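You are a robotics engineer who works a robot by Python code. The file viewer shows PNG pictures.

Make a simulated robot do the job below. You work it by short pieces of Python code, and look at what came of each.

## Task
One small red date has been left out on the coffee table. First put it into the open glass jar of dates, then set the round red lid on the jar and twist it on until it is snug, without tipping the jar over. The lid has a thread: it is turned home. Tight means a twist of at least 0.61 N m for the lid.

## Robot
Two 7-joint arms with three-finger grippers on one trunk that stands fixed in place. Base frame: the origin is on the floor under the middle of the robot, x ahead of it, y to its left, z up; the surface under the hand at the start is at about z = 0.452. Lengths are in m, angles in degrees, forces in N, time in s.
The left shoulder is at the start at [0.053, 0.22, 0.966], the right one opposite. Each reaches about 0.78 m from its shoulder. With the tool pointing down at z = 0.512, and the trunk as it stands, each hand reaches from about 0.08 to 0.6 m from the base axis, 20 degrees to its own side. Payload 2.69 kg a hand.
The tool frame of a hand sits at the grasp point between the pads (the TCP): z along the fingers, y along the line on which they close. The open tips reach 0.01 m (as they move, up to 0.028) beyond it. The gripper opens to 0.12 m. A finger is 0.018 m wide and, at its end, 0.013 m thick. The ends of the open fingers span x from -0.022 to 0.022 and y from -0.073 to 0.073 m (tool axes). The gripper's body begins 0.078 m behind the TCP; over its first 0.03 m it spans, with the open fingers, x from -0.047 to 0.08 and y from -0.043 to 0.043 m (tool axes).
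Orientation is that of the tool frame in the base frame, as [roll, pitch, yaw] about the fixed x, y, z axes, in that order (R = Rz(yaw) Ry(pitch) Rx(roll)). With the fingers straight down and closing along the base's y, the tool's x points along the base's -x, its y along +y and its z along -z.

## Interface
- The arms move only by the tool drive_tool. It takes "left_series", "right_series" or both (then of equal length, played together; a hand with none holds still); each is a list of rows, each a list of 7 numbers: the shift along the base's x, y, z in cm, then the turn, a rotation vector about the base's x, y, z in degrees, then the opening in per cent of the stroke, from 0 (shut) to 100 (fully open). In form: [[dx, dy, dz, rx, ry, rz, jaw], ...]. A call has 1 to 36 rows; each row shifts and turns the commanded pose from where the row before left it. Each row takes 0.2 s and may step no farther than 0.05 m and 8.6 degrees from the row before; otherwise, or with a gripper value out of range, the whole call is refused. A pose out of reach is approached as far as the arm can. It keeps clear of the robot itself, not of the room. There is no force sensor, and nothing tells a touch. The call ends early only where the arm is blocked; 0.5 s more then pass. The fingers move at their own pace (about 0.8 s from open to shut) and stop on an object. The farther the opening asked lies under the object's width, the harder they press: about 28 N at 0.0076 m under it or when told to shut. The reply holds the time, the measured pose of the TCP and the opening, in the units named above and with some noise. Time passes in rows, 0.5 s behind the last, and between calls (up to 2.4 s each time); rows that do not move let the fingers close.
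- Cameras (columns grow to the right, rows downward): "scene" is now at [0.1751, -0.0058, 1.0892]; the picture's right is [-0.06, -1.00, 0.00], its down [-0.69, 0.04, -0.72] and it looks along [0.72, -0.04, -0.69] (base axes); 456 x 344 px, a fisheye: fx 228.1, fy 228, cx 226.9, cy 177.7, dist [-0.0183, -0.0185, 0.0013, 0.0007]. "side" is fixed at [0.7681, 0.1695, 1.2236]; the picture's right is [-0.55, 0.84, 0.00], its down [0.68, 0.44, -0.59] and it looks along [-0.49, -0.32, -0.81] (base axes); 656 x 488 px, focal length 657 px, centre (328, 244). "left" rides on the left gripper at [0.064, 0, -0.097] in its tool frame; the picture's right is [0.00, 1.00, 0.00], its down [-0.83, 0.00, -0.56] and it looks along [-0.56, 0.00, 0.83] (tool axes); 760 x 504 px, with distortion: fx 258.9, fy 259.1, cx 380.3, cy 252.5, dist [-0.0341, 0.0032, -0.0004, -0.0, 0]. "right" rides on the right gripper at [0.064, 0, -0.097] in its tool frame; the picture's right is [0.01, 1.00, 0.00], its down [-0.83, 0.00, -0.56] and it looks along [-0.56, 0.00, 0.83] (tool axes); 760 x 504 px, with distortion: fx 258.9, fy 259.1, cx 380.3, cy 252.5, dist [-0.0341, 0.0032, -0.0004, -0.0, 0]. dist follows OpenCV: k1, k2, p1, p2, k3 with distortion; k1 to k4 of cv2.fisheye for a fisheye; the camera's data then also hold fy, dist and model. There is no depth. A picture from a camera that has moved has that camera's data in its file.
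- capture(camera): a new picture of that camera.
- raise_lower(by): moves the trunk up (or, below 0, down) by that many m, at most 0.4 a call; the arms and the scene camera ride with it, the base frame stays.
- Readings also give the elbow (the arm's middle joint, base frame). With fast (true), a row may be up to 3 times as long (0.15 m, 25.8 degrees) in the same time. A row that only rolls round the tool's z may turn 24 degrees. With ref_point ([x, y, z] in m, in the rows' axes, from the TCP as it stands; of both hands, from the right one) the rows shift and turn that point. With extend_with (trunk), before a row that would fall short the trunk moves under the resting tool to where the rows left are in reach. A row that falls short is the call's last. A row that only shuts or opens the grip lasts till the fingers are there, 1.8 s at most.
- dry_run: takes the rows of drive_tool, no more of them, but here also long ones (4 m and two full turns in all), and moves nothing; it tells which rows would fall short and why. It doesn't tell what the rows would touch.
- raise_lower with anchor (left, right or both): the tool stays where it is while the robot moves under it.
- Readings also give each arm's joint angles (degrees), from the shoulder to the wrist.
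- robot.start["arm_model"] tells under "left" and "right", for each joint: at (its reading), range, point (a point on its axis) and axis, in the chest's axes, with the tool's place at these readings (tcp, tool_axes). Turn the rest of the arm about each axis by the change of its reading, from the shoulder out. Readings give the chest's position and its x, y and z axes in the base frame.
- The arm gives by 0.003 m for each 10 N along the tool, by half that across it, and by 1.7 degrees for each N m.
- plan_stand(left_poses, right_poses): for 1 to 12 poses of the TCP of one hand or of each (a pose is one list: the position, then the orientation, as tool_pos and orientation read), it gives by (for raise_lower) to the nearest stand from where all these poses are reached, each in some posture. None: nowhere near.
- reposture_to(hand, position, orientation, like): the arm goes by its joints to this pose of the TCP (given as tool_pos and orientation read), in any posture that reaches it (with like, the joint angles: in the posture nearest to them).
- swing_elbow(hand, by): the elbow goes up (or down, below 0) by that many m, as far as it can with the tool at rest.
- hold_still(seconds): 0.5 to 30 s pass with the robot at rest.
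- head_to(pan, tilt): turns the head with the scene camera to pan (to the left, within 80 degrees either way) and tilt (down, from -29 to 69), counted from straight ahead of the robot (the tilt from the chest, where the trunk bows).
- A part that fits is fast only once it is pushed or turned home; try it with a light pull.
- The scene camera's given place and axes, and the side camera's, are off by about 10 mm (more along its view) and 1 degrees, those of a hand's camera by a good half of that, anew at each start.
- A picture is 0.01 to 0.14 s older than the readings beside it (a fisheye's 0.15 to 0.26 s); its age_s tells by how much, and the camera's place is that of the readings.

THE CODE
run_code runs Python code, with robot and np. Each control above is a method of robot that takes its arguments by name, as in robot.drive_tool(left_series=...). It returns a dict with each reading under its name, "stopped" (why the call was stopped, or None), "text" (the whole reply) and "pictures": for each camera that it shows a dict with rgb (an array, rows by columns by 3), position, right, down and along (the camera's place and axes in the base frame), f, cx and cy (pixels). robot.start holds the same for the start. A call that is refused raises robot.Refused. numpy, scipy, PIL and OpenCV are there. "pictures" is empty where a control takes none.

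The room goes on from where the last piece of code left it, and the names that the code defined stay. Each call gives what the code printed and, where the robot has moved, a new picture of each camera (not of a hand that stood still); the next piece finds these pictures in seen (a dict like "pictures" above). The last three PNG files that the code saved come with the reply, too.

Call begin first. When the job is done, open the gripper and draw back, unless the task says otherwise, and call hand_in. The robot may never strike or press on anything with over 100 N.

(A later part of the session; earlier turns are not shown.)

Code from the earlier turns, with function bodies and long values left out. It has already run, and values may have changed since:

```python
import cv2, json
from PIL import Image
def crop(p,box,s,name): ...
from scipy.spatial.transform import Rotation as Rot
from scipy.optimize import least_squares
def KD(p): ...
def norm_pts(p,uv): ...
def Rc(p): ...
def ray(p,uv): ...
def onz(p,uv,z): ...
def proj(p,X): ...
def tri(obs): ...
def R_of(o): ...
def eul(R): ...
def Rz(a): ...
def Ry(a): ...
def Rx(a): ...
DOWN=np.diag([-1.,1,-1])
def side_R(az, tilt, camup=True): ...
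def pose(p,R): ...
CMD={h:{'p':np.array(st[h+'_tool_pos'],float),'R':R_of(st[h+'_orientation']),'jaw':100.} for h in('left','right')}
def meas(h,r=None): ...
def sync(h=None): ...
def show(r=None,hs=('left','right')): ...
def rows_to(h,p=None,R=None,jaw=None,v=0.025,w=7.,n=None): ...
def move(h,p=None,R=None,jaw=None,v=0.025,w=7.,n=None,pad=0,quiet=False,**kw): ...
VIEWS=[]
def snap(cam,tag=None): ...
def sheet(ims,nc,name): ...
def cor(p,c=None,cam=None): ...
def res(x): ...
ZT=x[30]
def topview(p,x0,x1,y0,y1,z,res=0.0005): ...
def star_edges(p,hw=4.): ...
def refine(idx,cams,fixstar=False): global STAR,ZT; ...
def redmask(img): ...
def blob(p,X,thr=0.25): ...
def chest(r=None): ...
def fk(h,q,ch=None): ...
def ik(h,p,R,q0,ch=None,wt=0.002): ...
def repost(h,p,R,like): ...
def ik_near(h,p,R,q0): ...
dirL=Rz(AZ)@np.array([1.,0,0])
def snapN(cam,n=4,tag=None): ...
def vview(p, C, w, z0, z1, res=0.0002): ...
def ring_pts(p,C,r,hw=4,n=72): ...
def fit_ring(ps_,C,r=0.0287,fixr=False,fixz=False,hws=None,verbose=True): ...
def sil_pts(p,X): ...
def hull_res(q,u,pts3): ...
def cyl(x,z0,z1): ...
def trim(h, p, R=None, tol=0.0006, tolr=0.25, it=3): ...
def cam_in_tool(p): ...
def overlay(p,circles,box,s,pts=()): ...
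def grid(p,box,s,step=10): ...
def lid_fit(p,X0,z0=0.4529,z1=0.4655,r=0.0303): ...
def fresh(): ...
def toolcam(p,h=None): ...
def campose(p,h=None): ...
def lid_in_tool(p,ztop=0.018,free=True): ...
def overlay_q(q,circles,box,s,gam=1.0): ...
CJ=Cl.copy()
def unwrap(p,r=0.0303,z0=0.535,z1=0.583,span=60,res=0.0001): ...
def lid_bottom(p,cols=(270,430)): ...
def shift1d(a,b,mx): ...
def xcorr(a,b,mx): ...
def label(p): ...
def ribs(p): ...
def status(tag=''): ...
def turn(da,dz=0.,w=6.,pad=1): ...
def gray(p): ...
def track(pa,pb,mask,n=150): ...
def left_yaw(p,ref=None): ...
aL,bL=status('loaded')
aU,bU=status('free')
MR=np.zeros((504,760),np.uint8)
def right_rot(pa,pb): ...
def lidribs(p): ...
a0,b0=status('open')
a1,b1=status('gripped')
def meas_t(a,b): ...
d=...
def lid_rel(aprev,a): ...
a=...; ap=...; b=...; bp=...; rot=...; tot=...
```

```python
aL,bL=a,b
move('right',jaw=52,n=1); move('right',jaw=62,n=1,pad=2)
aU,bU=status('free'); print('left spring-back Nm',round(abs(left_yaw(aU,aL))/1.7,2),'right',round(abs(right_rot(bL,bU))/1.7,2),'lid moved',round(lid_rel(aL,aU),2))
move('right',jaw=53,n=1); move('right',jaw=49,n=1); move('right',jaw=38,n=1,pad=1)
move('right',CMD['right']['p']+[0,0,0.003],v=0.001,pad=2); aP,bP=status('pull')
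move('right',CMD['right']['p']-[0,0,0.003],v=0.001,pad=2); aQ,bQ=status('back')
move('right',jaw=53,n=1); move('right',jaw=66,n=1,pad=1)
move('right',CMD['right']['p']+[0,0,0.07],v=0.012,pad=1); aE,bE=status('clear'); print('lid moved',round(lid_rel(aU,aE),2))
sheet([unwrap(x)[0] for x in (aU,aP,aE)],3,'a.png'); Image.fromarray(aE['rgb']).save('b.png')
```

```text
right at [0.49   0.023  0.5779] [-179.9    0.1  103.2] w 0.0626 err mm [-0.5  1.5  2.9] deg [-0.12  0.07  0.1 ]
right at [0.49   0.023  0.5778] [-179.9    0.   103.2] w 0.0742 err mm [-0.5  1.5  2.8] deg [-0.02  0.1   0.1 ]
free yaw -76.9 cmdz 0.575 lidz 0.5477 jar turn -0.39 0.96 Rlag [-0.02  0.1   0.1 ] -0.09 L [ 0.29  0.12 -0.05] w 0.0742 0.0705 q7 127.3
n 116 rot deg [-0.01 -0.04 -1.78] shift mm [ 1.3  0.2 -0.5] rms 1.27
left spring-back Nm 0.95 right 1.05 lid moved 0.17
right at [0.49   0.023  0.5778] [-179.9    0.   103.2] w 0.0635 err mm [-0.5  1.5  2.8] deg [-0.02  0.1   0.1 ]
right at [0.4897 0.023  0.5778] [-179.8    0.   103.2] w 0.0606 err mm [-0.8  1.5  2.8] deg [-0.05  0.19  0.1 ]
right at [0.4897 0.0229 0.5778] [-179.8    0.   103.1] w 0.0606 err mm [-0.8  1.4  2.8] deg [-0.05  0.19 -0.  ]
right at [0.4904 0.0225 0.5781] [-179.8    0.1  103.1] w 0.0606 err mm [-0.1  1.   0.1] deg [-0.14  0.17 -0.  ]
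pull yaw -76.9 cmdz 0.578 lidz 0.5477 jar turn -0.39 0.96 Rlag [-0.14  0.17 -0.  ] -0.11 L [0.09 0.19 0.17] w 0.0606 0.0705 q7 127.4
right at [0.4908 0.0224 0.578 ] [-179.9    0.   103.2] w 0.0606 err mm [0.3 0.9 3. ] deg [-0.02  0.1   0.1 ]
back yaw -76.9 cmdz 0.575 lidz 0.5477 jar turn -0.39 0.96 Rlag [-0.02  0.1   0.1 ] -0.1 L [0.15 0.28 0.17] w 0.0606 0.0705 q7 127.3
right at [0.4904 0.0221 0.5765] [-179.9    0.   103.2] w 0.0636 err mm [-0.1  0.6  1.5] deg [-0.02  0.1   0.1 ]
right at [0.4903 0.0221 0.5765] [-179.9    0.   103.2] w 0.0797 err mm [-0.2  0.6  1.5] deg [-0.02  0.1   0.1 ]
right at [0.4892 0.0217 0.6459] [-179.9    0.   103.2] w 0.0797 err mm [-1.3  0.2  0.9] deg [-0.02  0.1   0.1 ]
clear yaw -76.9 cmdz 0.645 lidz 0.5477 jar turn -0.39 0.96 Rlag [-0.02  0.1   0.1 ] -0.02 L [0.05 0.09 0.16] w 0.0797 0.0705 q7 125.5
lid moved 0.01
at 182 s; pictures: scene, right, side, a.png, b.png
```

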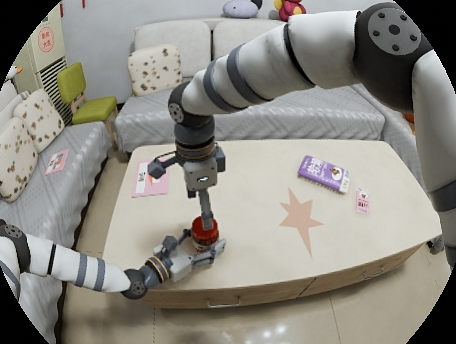

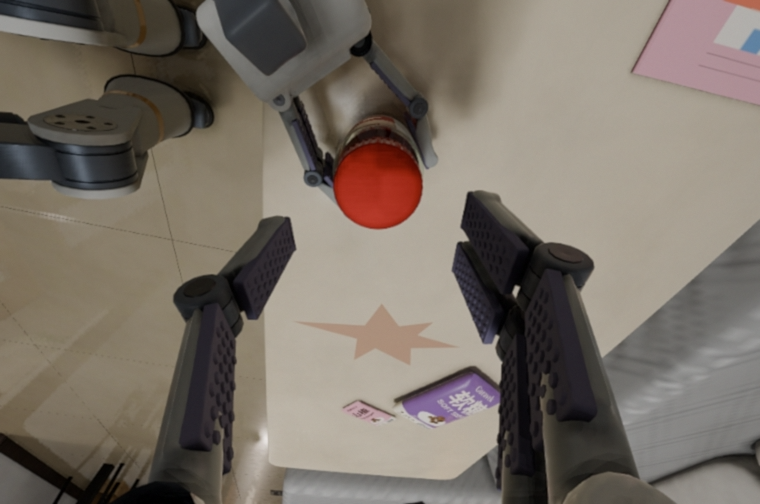

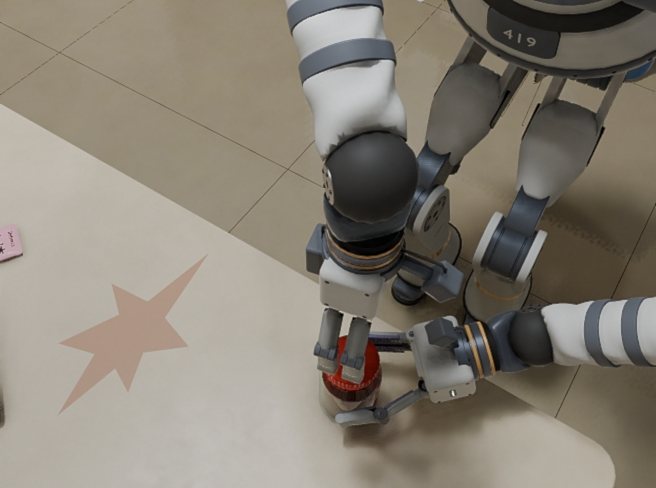

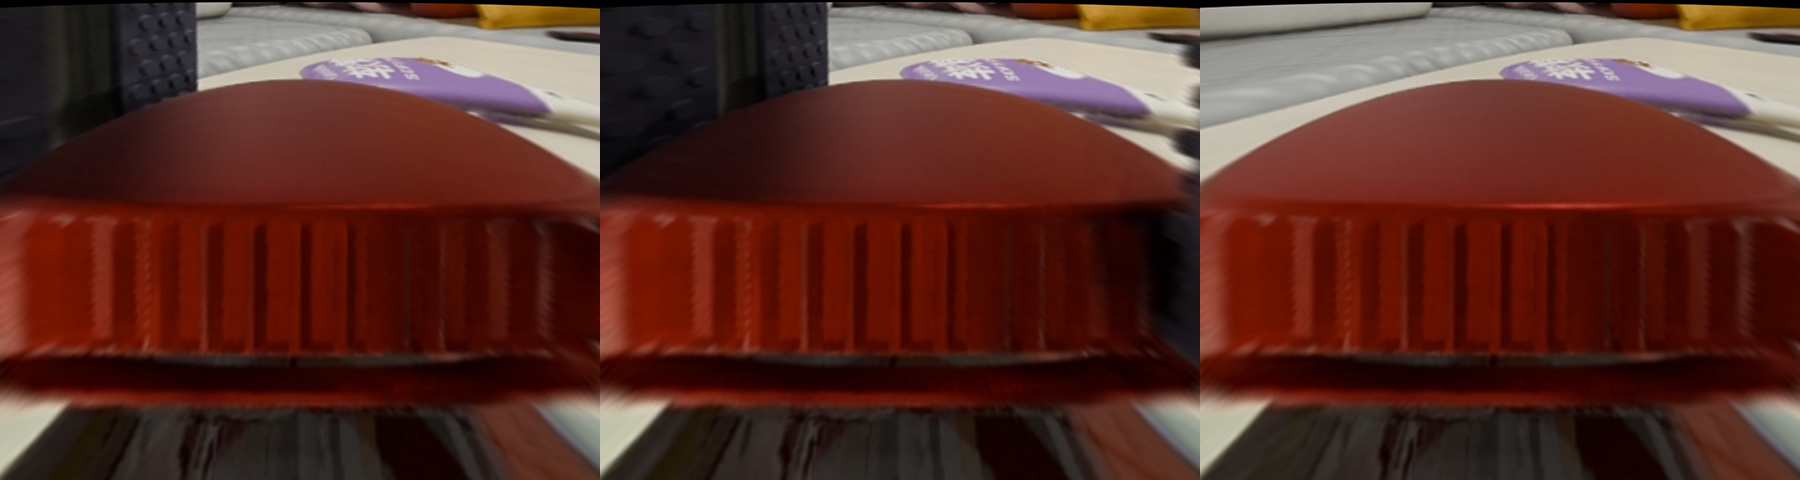

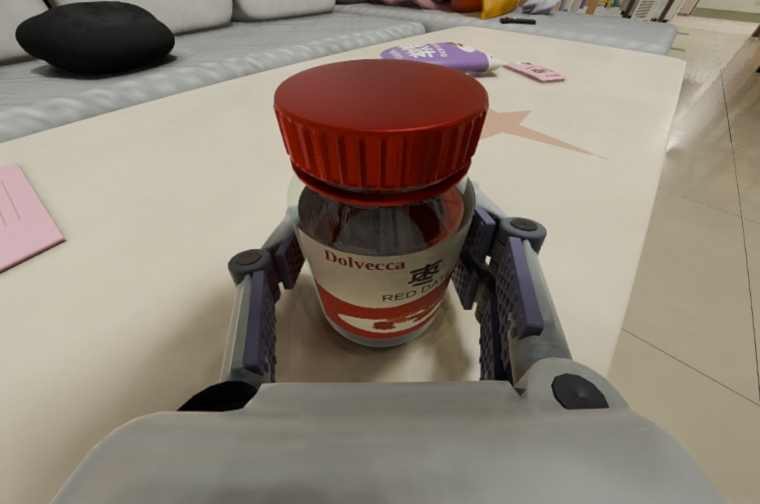

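```python
move('right',[0.45,-0.17,0.655],Rz(0)@DOWN,jaw=100,v=0.02,w=7)
move('left',jaw=61,n=1); move('left',jaw=70,n=1); move('left',jaw=82,n=1,pad=1)
a=snap('left')['rgb']
move('left',CMD['left']['p']-0.08*dirL+[0,0,0.012],v=0.01,pad=1)
pl=snapN('left',4)
move('left',CMD['left']['p']-0.05*dirL+[0,0.02,0.08],jaw=100,v=0.02,pad=1)
pr=snapN('right',4); ps=snapN('side',2)
sheet([a,pl['rgb']],2,'a.png')
Image.fromarray(vview(pl,CJ,0.055,0.43,0.58,0.00018)).save('b.png')
im=vview(pr,CJ,0.055,0.41,0.60,0.0002); Image.fromarray(np.clip((im/255.)**0.7*255,0,255).astype(np.uint8)).save('c.png')
```

```text
right at [ 0.4495 -0.17    0.6588] [ 179.8    0.2 -179.8] w 0.1196 err mm [-0.5  0.   3.8] deg [ 0.2 -0.2  0.2]
left at [0.488  0.0228 0.4975] [-179.5  -74.8  -48.1] w 0.0726 err mm [ 0.1 -1.2 -1.8] deg [0.16 0.12 0.16]
left at [0.4885 0.0225 0.4983] [-179.4  -74.9  -48.1] w 0.0838 err mm [ 0.6 -1.5 -1. ] deg [0.1  0.03 0.25]
left at [0.4885 0.0225 0.4982] [-179.5  -74.9  -48.1] w 0.0979 err mm [ 0.6 -1.5 -1.1] deg [0.09 0.05 0.16]
left at [0.433  0.0842 0.5125] [-179.7  -74.9  -47.9] w 0.0979 err mm [-1.4  0.8  1.2] deg [0.05 0.09 0.16]
left at [0.3996 0.139  0.59  ] [-179.7  -74.6  -47.9] w 0.1201 err mm [-1.3 -1.6 -1.3] deg [0.27 0.29 0.16]
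at 190 s; pictures: scene, right, left, side, a.png, b.png, c.png
```

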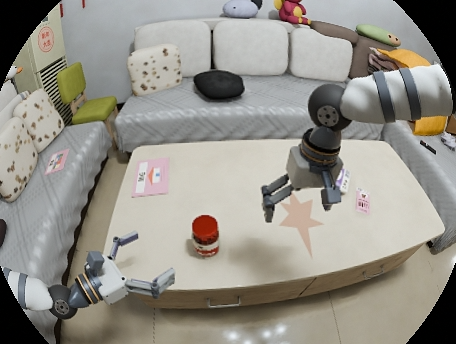

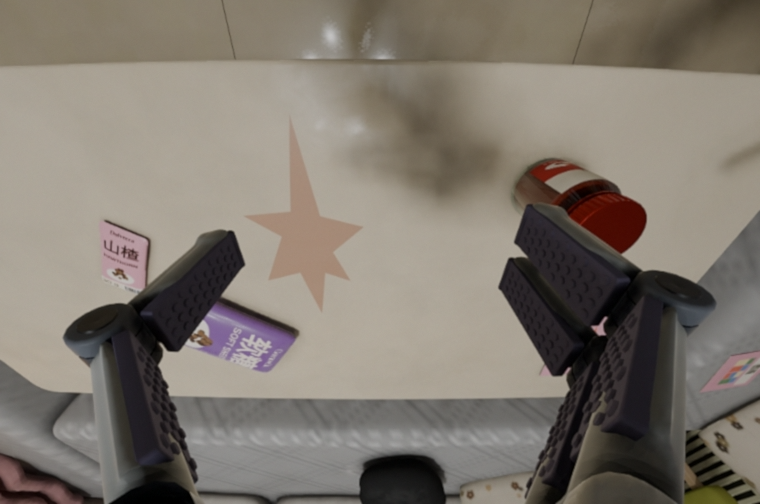

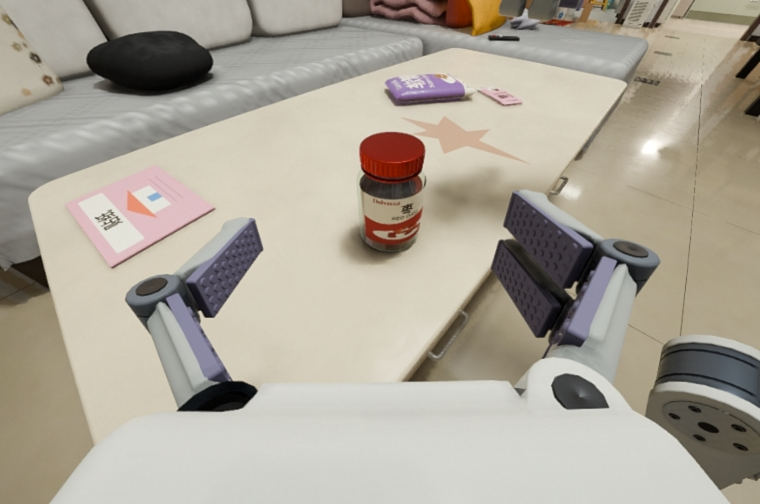

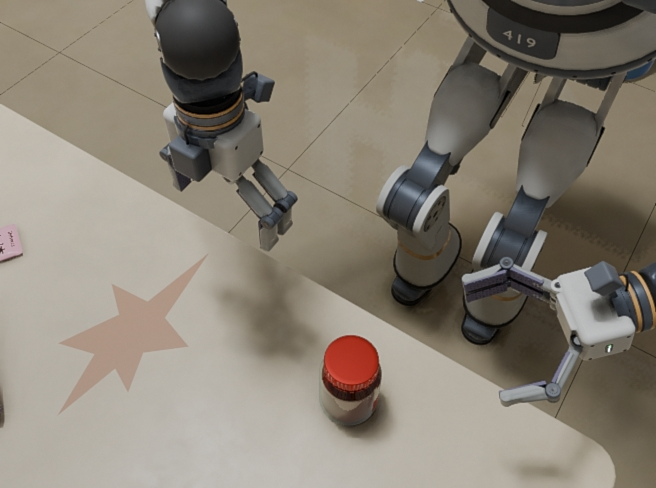

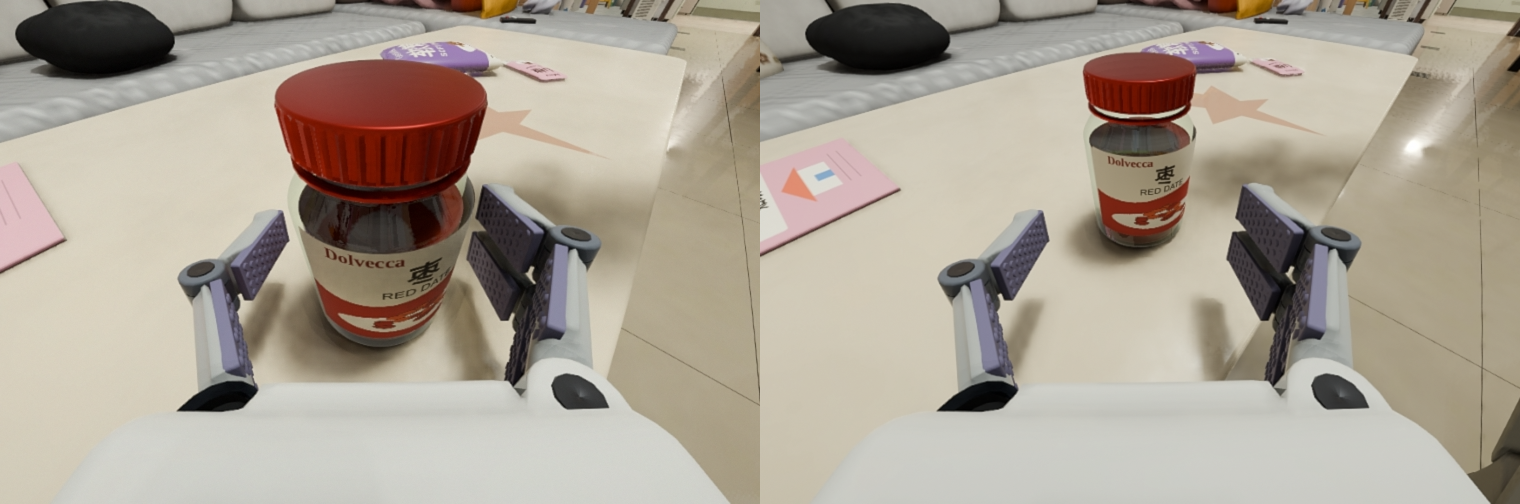

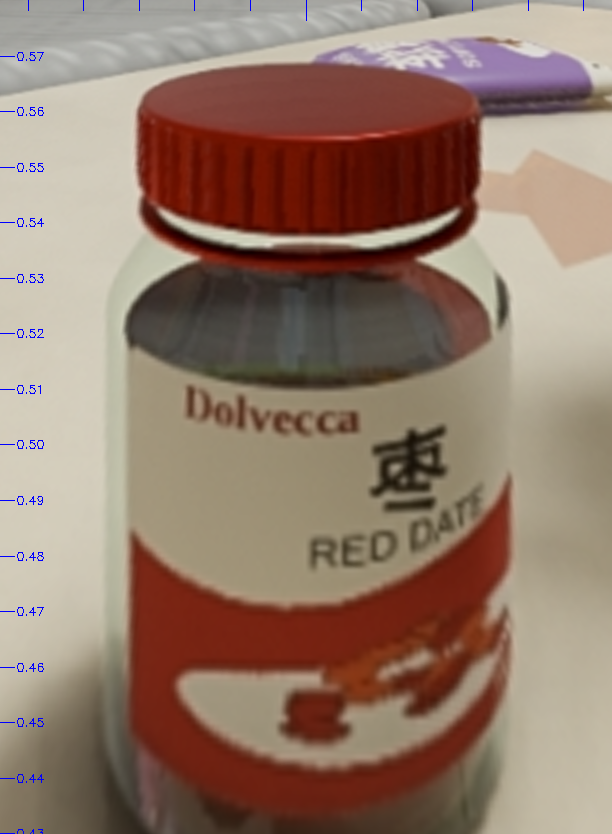

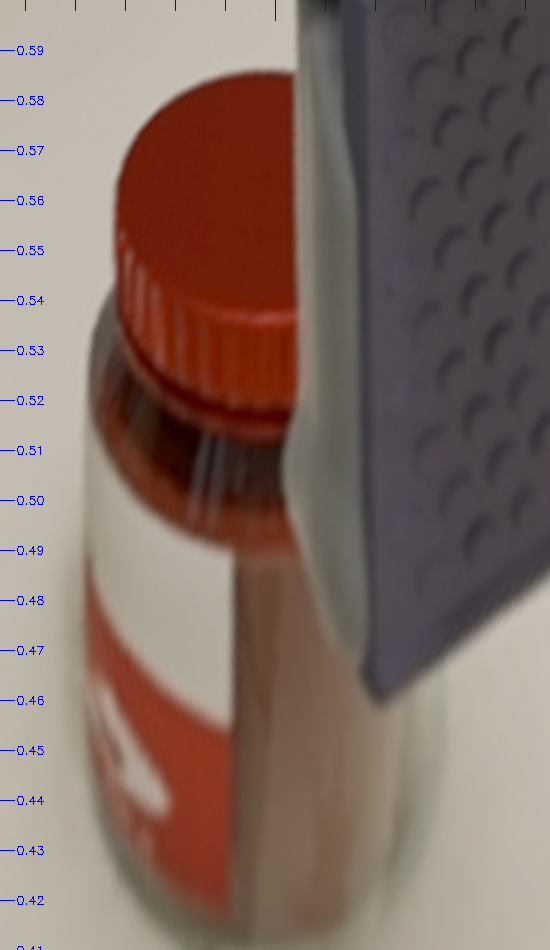

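```python
before=[v for v in VIEWS if v['cam']=='left' and 'rgbf' in v]
def big(p,box,s): 
    im=cv2.resize(p['rgb'][box[1]:box[3],box[0]:box[2]],None,fx=s,fy=s,interpolation=cv2.INTER_CUBIC); return np.clip((im/255.)**0.55*255,0,255).astype(np.uint8)
sheet([big(before[0],(330,205,430,275),7),big(pl,(333,193,433,263),7)],2,'a.png')
sheet([VIEWS[2]['rgb'],ps['rgb']],2,'b.png')
sheet([topview(cor(p),0.30,0.95,-0.62,0.42,ZT,0.0013) for p in (VIEWS[0],pr)],2,'c.png')
```

```text
at 190 s; pictures: a.png, b.png, c.png
```

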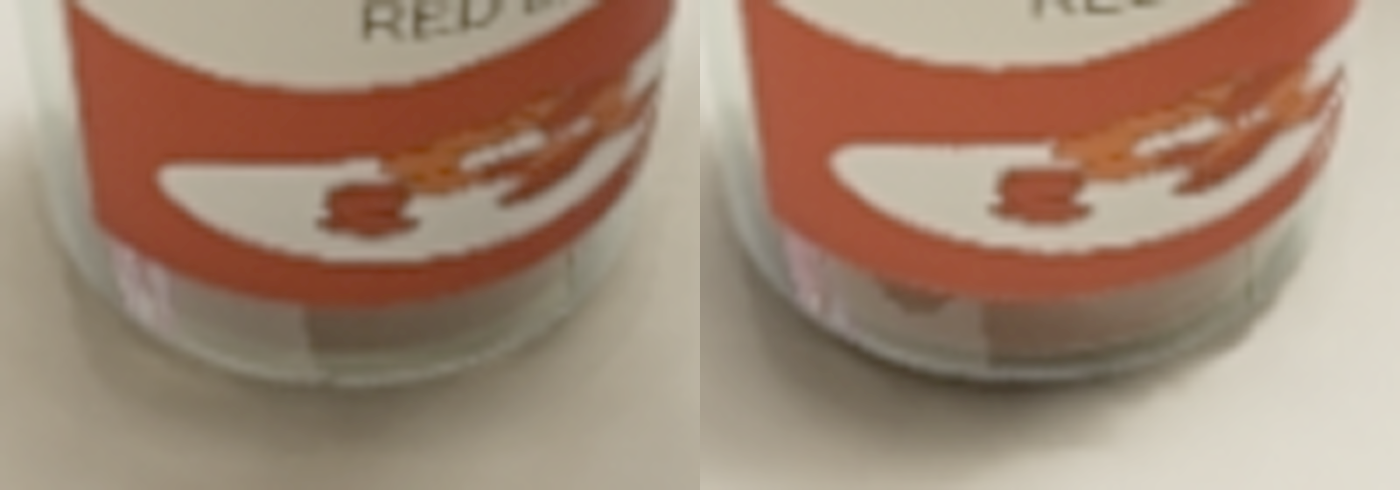

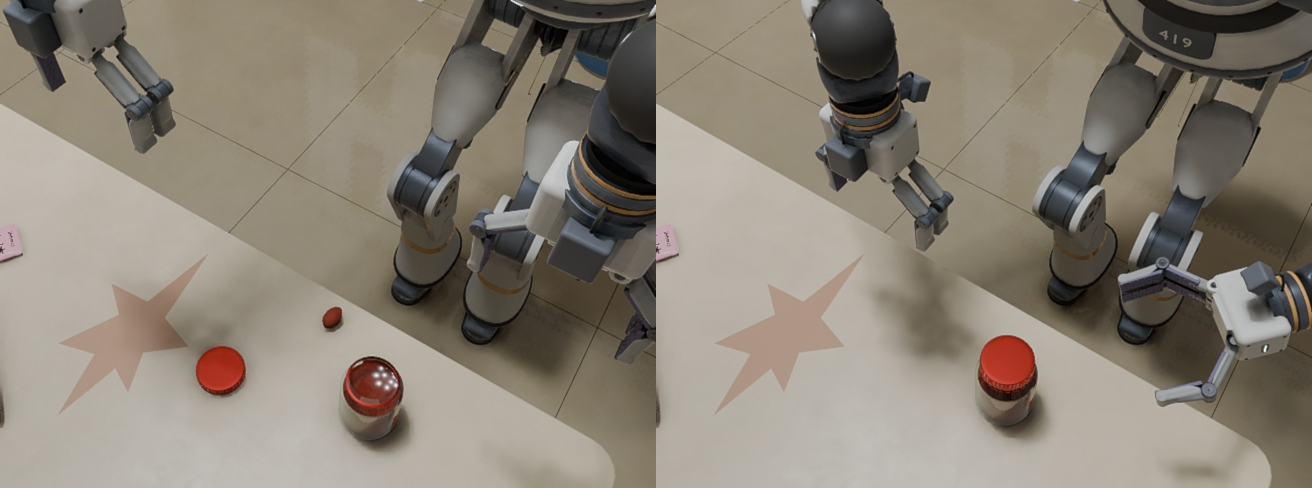

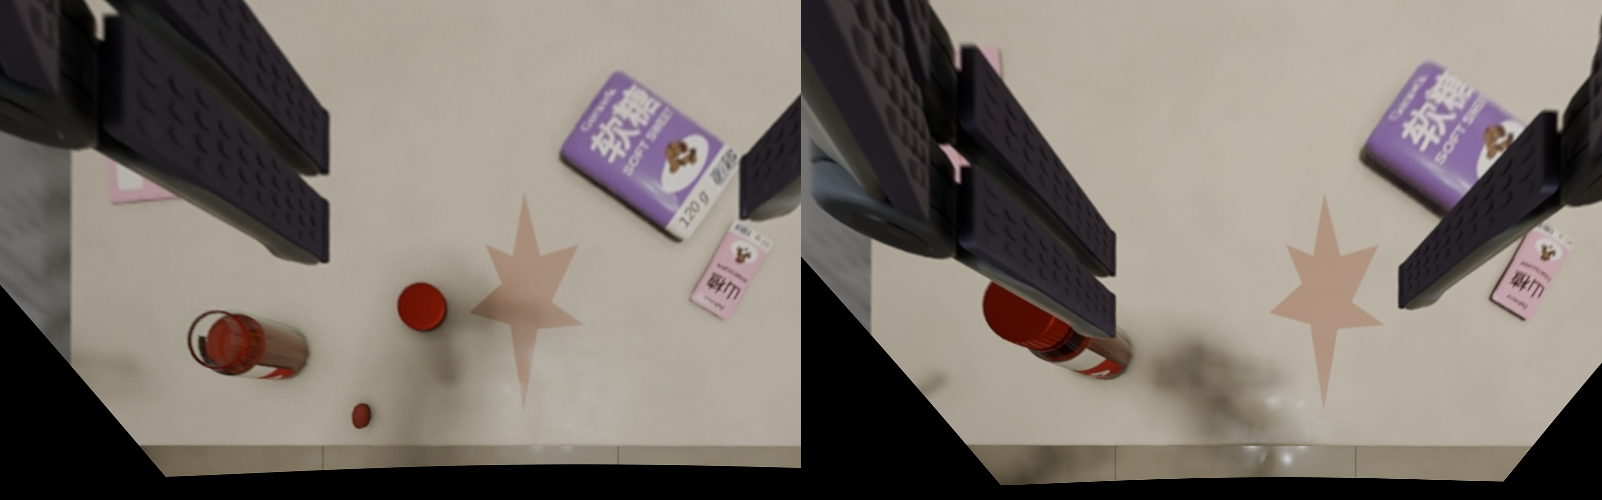

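Request:
hand_in()

```text
Handed in.
```

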